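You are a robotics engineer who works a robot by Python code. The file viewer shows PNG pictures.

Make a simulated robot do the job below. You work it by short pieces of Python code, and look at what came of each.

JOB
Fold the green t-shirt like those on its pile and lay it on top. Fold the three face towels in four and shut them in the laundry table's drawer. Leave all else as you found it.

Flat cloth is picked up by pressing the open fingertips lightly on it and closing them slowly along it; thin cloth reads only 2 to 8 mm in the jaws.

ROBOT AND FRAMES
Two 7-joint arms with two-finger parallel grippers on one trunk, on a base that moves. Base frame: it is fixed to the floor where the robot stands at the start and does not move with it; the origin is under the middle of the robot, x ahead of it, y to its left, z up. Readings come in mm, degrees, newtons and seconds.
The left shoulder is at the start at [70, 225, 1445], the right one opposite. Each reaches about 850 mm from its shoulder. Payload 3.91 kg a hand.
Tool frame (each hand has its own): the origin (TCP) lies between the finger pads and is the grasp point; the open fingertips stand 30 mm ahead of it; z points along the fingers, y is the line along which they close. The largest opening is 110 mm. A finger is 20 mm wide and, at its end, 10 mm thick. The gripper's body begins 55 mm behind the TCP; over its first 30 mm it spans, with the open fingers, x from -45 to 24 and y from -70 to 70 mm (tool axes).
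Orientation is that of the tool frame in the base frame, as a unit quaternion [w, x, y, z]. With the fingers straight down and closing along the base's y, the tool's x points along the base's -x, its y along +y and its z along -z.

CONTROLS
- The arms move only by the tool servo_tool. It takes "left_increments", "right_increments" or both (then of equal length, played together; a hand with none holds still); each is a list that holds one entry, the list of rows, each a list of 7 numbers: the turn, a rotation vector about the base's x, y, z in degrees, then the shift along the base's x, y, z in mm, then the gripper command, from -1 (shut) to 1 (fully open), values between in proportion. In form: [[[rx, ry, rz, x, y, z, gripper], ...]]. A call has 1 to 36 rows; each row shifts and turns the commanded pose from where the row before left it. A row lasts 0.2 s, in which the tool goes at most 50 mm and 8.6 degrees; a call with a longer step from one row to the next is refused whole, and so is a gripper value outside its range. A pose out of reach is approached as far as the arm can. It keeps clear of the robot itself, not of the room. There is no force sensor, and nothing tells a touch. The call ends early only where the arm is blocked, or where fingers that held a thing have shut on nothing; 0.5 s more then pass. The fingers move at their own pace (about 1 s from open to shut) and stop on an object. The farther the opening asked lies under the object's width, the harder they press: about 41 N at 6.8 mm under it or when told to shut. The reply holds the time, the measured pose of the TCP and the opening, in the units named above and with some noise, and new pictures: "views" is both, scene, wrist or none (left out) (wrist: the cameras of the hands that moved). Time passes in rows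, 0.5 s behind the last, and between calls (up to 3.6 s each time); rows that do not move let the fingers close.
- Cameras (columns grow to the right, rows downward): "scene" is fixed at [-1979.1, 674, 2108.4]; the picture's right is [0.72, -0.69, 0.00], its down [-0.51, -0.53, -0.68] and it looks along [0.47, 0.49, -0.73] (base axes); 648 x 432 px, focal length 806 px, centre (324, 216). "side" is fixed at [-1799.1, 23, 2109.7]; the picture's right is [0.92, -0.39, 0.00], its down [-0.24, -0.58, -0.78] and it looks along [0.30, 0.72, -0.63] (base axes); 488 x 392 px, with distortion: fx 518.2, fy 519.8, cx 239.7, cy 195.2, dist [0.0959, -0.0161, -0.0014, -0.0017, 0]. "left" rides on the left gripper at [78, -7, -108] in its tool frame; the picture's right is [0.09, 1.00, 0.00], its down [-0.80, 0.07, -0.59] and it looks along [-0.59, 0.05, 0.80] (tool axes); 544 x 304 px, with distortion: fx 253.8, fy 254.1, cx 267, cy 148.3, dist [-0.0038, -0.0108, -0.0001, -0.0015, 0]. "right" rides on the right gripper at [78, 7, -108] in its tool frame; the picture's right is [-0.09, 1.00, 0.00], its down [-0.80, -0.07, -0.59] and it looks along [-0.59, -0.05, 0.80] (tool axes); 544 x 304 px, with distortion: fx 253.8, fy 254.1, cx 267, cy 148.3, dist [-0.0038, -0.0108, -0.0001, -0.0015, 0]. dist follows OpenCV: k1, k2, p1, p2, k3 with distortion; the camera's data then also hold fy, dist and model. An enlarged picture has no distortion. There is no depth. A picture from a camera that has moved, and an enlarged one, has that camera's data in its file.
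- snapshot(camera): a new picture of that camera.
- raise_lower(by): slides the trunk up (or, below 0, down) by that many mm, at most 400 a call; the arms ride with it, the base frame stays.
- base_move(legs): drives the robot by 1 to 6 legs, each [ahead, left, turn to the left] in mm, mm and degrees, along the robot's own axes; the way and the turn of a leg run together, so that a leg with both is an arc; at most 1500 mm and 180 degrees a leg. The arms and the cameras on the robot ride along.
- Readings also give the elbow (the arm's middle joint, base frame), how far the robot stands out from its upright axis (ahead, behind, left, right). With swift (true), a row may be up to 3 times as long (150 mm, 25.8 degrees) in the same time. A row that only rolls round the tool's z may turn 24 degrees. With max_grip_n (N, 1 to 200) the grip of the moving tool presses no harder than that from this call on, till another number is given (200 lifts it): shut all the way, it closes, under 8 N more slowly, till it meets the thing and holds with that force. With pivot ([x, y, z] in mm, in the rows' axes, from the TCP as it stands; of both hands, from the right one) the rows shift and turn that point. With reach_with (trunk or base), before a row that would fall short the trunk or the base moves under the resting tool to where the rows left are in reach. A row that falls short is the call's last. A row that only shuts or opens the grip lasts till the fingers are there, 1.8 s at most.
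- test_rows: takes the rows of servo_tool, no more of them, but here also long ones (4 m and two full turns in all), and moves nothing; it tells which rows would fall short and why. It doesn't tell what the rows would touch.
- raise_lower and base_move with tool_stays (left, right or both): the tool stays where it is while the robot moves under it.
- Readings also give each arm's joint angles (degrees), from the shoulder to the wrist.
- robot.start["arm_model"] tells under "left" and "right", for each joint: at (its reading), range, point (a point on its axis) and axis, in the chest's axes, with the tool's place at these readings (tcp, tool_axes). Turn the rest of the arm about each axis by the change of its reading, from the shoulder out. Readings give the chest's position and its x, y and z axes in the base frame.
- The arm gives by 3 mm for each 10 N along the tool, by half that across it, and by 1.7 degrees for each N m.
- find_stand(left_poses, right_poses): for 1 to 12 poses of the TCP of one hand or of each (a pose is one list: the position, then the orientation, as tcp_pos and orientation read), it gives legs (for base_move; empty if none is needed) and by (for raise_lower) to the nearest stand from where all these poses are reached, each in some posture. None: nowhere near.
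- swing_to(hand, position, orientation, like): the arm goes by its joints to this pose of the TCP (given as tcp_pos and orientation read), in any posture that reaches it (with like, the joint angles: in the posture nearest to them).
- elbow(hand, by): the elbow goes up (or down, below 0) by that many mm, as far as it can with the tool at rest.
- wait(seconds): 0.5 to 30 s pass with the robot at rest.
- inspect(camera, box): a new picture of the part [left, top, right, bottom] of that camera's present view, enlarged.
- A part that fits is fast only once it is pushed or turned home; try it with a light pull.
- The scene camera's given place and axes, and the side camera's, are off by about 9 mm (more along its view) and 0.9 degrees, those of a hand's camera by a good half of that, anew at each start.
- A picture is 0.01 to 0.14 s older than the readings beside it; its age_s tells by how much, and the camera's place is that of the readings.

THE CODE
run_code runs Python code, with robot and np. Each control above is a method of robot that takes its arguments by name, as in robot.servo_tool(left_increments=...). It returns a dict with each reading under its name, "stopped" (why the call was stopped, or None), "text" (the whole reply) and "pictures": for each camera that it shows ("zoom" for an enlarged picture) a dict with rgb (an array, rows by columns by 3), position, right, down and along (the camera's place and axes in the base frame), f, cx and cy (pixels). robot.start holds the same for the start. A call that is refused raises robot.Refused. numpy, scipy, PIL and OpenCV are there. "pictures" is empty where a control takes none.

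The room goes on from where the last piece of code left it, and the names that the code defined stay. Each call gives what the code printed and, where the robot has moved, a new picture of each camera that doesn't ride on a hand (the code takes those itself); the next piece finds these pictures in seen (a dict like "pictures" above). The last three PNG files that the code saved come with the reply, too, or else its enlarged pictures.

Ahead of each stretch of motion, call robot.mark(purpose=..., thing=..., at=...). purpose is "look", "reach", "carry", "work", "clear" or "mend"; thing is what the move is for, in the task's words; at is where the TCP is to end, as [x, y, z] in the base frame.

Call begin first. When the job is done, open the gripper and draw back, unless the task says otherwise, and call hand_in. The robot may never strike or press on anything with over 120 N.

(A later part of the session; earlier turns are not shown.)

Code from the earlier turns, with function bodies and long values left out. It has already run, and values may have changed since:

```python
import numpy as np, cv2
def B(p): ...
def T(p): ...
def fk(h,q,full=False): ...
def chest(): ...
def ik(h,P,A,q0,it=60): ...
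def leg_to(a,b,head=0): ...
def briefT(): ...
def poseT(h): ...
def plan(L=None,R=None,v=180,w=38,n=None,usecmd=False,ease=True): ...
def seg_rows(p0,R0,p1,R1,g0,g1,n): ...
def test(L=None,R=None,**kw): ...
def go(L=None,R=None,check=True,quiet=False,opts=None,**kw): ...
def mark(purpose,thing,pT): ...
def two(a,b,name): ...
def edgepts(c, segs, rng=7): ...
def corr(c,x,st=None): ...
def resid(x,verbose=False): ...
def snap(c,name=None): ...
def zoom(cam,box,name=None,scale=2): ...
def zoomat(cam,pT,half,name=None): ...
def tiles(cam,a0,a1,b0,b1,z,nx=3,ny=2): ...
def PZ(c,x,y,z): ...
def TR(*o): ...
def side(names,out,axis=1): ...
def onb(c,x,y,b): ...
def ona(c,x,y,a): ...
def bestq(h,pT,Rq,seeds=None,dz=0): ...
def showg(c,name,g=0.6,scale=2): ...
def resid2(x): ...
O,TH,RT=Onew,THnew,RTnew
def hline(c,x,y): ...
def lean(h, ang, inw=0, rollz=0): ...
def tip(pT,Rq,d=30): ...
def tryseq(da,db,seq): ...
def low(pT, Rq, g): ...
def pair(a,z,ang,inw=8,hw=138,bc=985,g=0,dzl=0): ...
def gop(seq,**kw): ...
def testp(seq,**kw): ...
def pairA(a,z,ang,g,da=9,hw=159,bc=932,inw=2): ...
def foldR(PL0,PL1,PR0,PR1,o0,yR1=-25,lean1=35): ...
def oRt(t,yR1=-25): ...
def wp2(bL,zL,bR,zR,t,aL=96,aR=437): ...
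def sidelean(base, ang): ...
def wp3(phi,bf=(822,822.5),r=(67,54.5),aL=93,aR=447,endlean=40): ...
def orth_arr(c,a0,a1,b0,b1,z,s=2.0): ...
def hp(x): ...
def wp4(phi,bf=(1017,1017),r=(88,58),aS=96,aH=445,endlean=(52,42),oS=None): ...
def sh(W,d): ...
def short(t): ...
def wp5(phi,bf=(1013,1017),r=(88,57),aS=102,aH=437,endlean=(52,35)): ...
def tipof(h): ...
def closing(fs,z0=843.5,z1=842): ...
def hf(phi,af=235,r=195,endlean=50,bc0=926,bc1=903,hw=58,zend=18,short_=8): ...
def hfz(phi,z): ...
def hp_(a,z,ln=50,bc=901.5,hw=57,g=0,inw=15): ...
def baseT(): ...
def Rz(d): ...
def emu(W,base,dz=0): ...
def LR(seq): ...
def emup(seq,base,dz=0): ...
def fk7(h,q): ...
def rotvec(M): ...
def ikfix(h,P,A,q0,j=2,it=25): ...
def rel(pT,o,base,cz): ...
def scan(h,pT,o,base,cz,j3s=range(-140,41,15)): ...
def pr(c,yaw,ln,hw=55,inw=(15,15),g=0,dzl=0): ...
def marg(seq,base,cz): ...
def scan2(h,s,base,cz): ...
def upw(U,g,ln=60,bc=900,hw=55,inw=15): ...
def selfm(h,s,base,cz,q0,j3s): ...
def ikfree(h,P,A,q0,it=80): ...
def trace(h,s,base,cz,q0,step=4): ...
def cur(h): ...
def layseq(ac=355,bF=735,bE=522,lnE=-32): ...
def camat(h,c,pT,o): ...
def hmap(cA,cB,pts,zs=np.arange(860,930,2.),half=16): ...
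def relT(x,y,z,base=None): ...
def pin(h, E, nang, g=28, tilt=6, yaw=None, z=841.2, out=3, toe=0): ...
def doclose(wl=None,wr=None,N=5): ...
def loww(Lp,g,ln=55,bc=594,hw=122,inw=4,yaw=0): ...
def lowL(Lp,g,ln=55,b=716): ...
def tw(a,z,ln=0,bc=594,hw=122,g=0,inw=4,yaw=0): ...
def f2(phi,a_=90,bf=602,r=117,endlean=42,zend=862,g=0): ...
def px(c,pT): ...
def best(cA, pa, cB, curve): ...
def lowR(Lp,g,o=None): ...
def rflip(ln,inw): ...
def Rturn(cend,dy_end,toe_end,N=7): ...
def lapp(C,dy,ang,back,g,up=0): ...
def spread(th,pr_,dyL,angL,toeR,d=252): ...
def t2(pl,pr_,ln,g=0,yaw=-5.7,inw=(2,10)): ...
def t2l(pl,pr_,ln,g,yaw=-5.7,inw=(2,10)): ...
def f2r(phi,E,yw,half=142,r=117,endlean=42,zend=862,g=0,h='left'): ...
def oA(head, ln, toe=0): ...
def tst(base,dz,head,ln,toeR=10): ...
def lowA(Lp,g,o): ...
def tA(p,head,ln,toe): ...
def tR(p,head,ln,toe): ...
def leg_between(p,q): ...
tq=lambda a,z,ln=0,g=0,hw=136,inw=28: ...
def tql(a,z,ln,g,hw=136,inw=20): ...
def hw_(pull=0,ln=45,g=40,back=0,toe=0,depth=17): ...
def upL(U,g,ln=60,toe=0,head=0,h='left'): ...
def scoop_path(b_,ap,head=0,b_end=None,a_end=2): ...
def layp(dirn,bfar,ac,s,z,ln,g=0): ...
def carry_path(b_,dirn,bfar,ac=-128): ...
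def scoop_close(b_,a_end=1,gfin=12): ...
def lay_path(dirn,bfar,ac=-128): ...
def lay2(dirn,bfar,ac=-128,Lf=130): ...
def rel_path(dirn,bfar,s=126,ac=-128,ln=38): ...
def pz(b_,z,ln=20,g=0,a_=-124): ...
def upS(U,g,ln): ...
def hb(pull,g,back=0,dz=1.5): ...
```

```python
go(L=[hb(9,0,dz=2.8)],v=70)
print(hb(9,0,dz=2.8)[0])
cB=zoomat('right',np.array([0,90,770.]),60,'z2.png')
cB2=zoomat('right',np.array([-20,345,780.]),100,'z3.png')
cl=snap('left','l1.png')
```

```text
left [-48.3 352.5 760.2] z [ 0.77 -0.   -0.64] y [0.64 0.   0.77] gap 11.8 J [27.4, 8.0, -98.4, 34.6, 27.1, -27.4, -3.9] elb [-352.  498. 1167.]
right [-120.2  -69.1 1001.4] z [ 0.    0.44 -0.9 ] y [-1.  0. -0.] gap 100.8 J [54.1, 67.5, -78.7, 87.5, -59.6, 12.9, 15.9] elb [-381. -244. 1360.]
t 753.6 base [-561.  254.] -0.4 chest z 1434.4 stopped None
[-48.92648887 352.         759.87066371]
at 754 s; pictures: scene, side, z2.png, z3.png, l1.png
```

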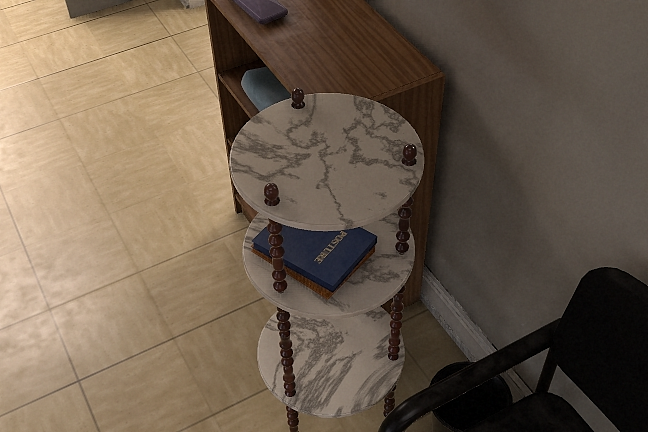

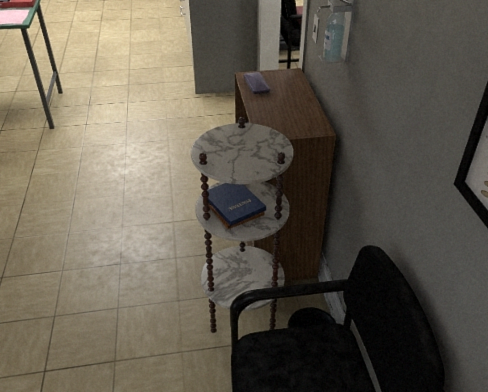

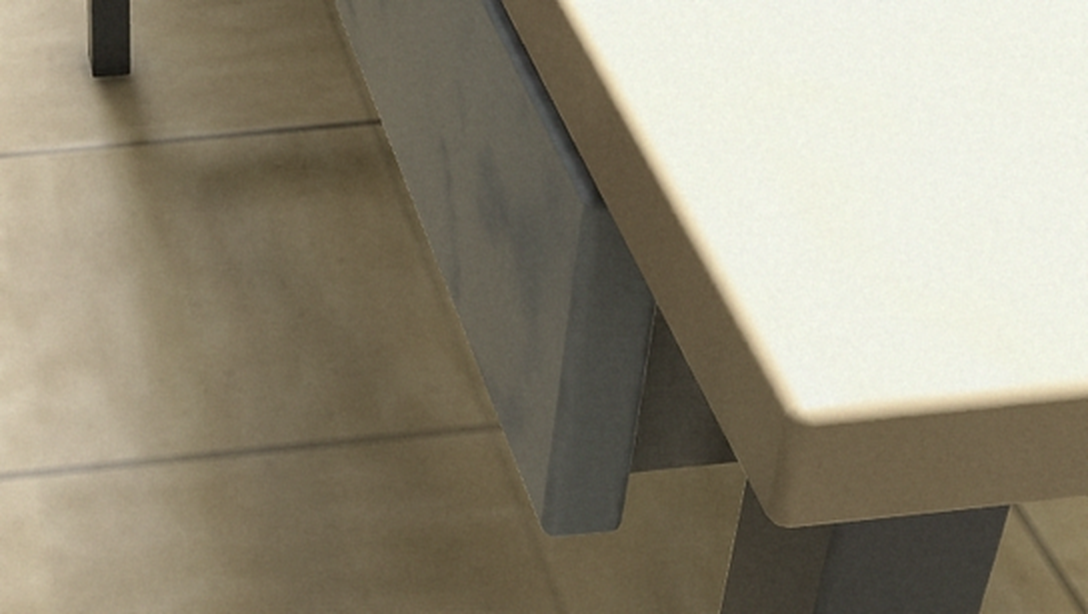

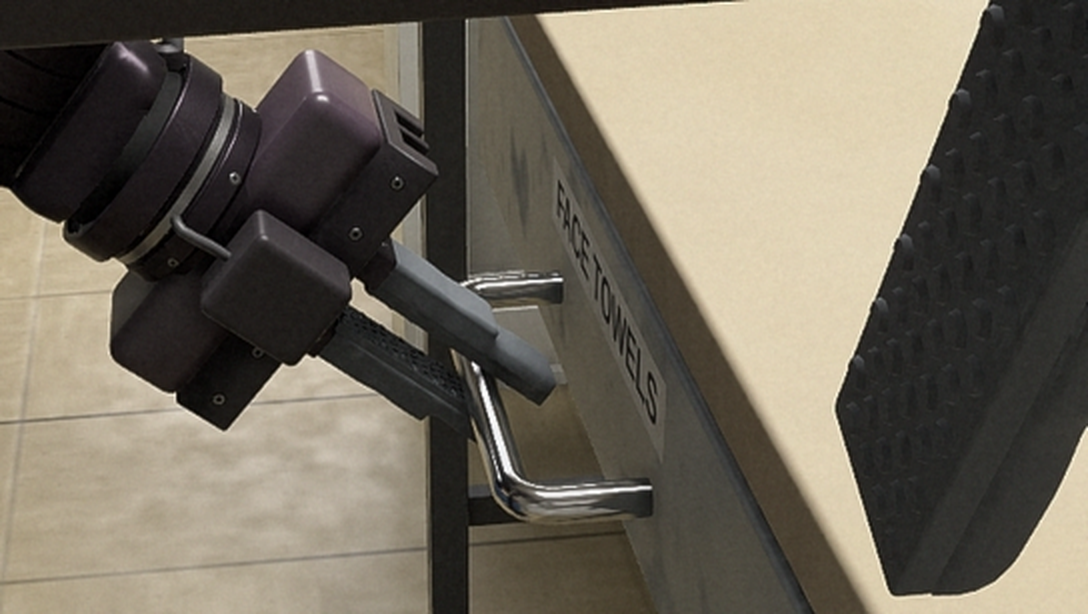

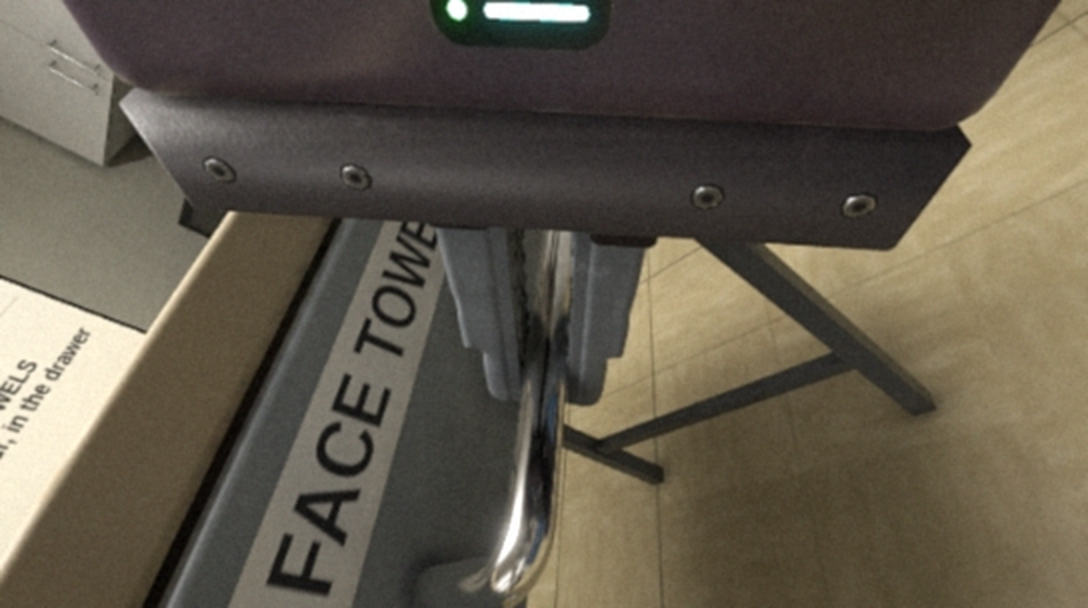

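```python
c0=cB
print('before',PZ(c0,545,532,716))
go(L=[hb(-3,0,dz=2.8)],v=20)
print('target',hb(-3,0,dz=2.8)[0])
cB=zoomat('right',np.array([0,90,770.]),60,'z2.png')
```

```text
before [  1.5  81.1 716. ]
left [-40.1 352.4 760.1] z [ 0.76  0.01 -0.64] y [0.64 0.   0.76] gap 12.0 J [28.0, 6.2, -97.6, 31.5, 25.4, -26.5, -3.3] elb [-348.  489. 1168.]
right [-120.8  -69.1 1001.6] z [ 0.    0.44 -0.9 ] y [-1.  0. -0.] gap 100.8 J [54.1, 67.4, -78.7, 87.3, -59.6, 12.9, 15.9] elb [-380. -243. 1360.]
t 754.7 base [-561.  254.] -0.4 chest z 1434.4 stopped None
target [-36.92648887 352.         759.87066371]
at 755 s; pictures: scene, side, z2.png
```

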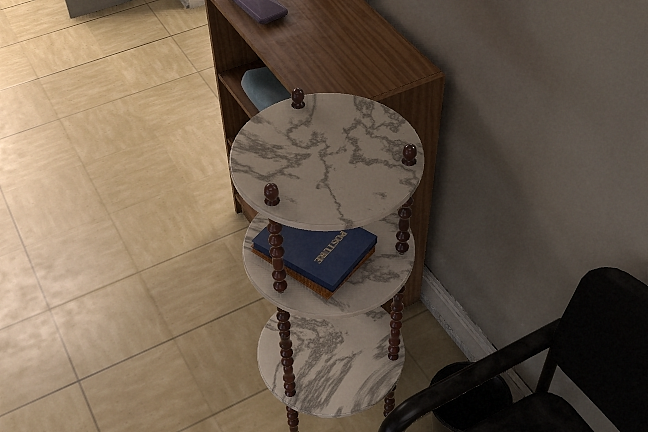

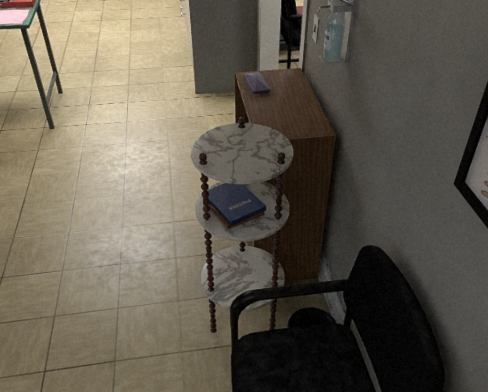

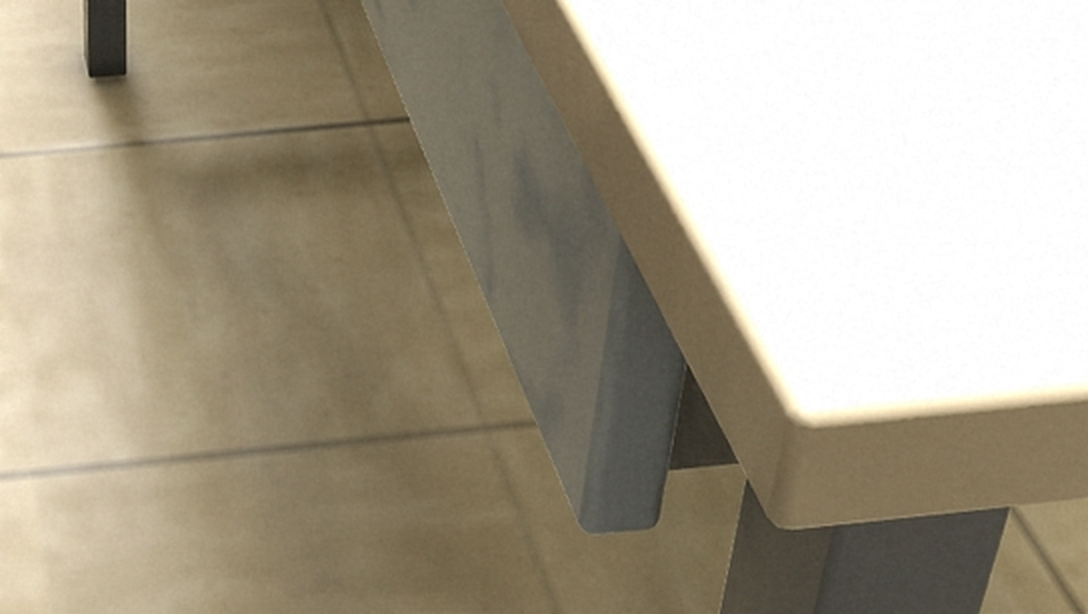

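```python
print('front',PZ(cB,583,531,716))
fin=(np.array([-190,540,1020.]),lean('left',55,-22),100)
print((RT.inv()*fin[1]).apply([0,0,1]))
path=[hb(0,34,45,dz=2.8),hb(20,60,110,dz=2.8),fin]
print(short(test(L=path)))
mark('clear','drawer',fin[0])
go(L=[hb(0,34,dz=2.8)],n=[3],opts={'max_grip_n':200})
cB=zoomat('right',np.array([0,90,770.]),60,'z2.png')
cB2=zoomat('right',np.array([-20,345,780.]),100,'z3.png')
```

```text
front [  9.6  80.9 716. ]
[ 0.75950455  0.37460659 -0.53181081]
(13, 'every row is in reach')
left [-36.4 351.  758. ] z [ 0.76  0.   -0.65] y [ 0.65 -0.    0.76] gap 33.8 J [28.1, 5.6, -97.5, 30.3, 24.6, -25.7, -3.1] elb [-347.  485. 1168.]
right [-120.7  -69.4 1002. ] z [ 0.    0.44 -0.9 ] y [-1.  0. -0.] gap 100.8 J [54.0, 67.9, -78.7, 88.0, -59.4, 12.8, 16.1] elb [-381. -245. 1361.]
t 755.7 base [-560.  254.] -0.4 chest z 1434.4 stopped None
at 756 s; pictures: scene, side, z2.png, z3.png
```

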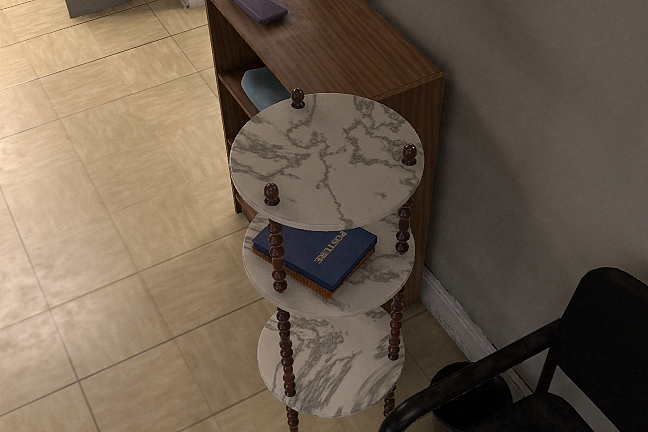

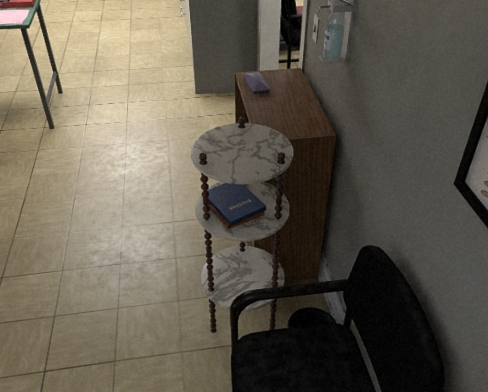

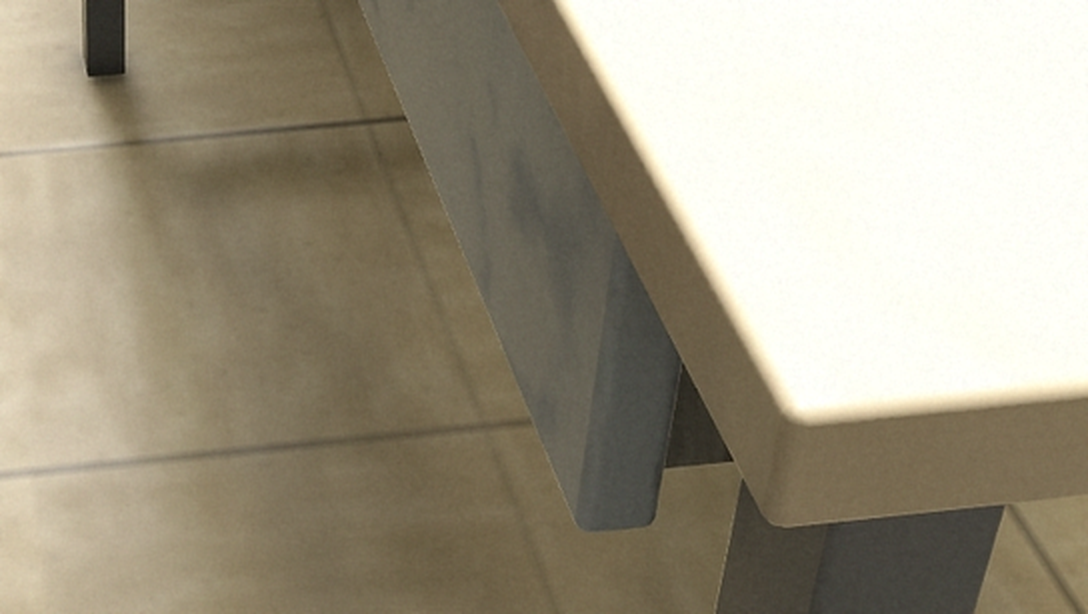

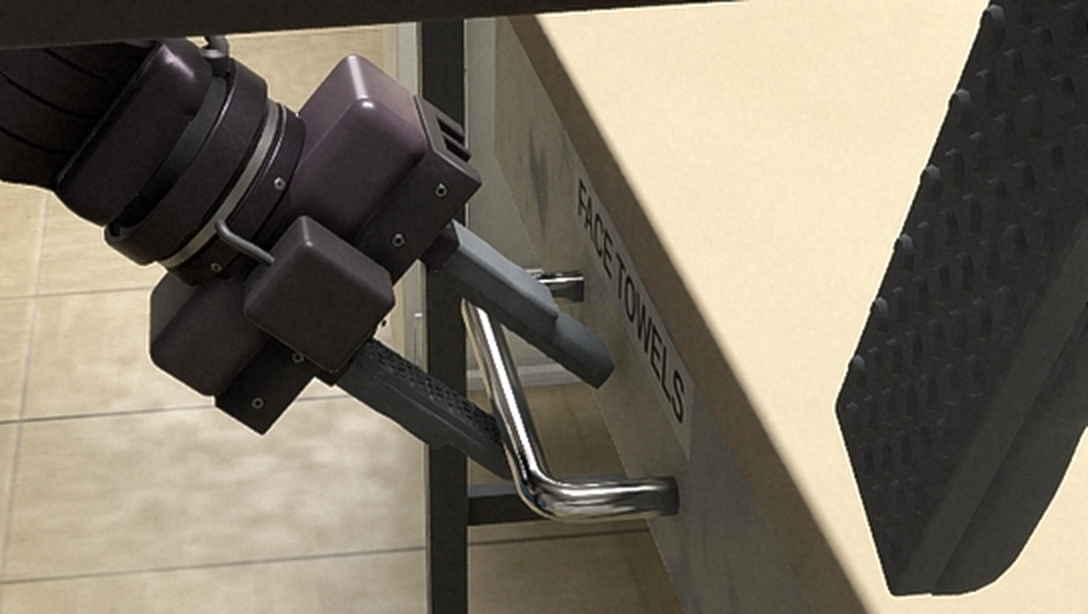

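```python
go(L=[hb(0,34,45,dz=2.8)],v=90)
go(L=[hb(20,50,110,dz=2.8),fin],v=180)
cB=zoomat('right',np.array([0,90,770.]),60,'z2.png')
print('front',PZ(cB,580,529,716))
cl=snap('left','l1.png')
cP=zoomat('left',np.array([360,600,890.]),170,'l2.png')
```

```text
left [-74.1 352.5 788.9] z [ 0.77 -0.   -0.64] y [ 0.64 -0.    0.77] gap 33.8 J [28.6, 17.6, -101.2, 53.9, 31.4, -36.6, -8.1] elb [-350.  548. 1177.]
right [-120.   -69.4 1001.2] z [ 0.    0.44 -0.9 ] y [-1.  0. -0.] gap 100.8 J [54.0, 67.7, -78.7, 87.7, -59.5, 12.9, 15.9] elb [-381. -244. 1360.]
t 756.7 base [-561.  254.] -0.4 chest z 1434.6 stopped None
left [-190.1  541.  1021.2] z [ 0.76  0.37 -0.53] y [ 0.58 -0.01  0.82] gap 99.8 J [-0.6, 54.4, -73.6, 118.7, 83.6, -47.2, -74.1] elb [-482.  709. 1244.]
right [-120.2  -68.6 1001.7] z [ 0.    0.44 -0.9 ] y [-1.  0. -0.] gap 100.8 J [54.1, 67.5, -78.7, 87.4, -59.6, 13.0, 15.9] elb [-381. -244. 1360.]
t 759.3 base [-561.  254.] -0.4 chest z 1434.2 stopped None
front [  9.6  81.5 716. ]
at 759 s; pictures: scene, side, z2.png, l1.png, l2.png
```

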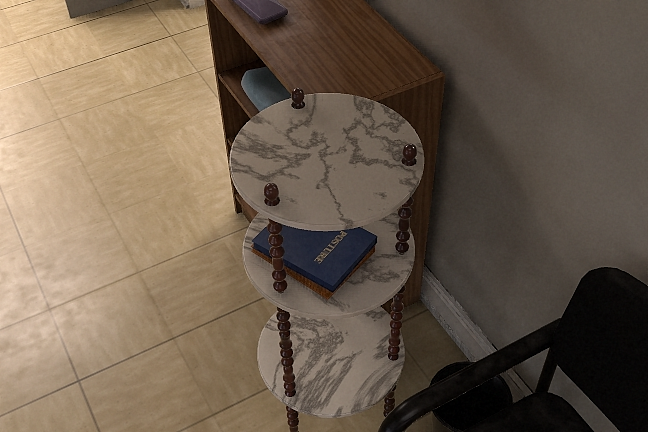

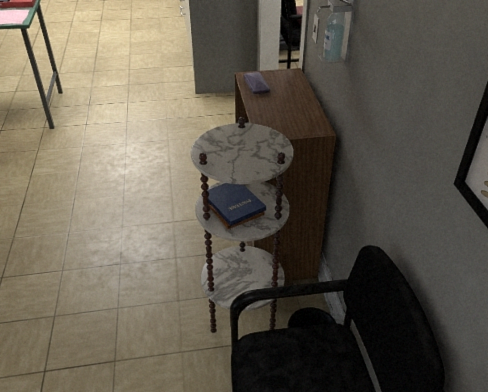

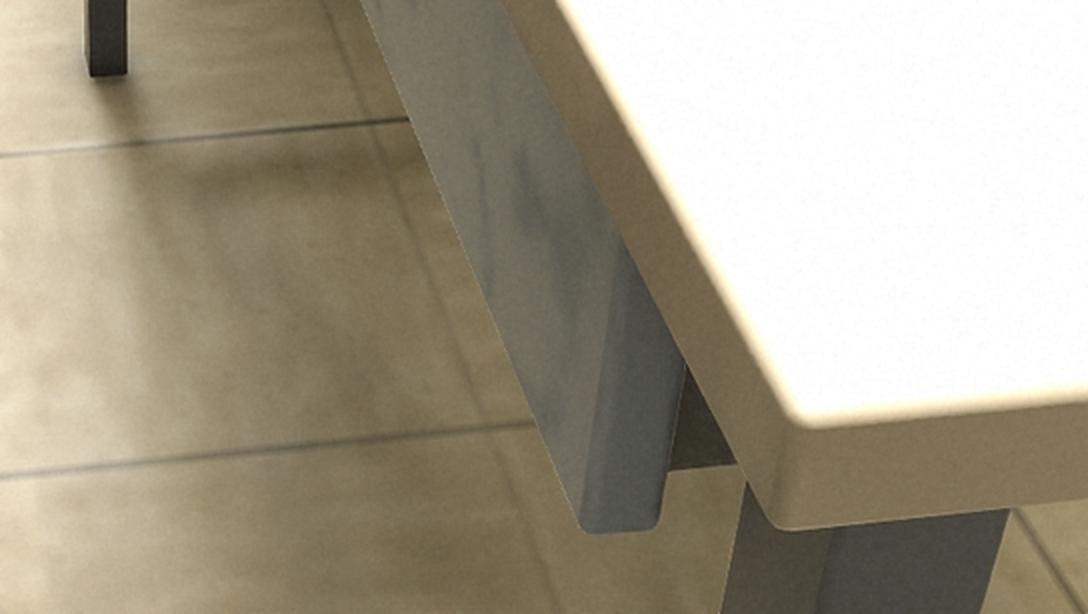

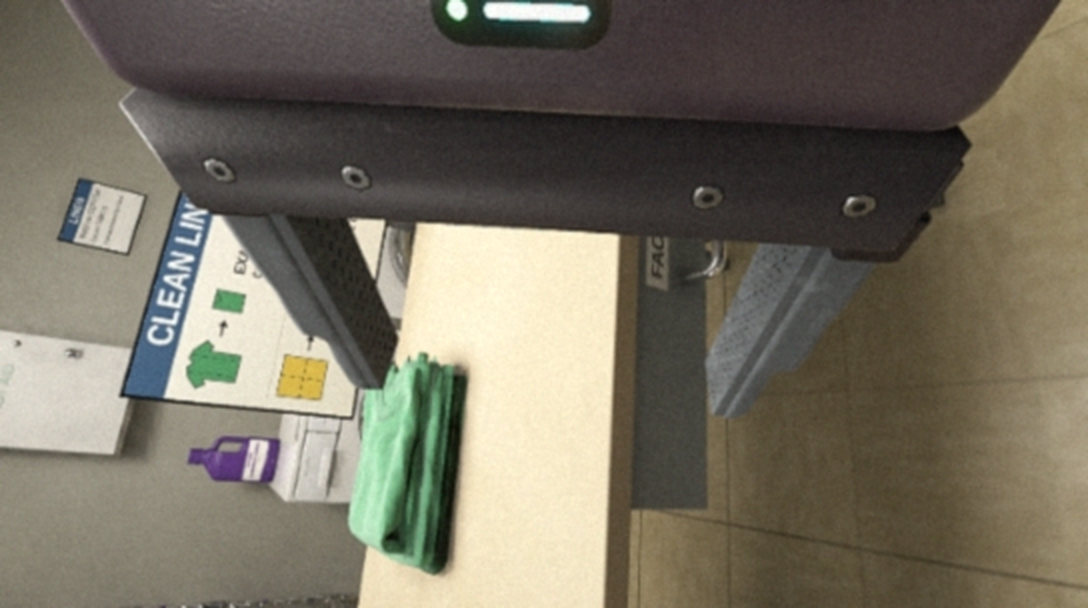

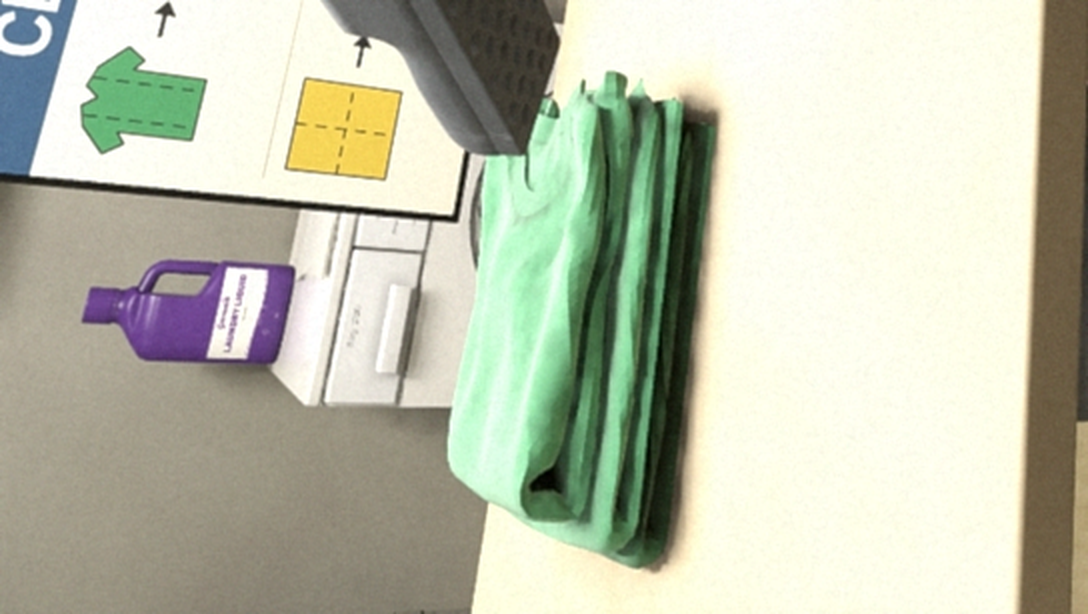

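Request:
hand_in()

```text
Handed in.
```

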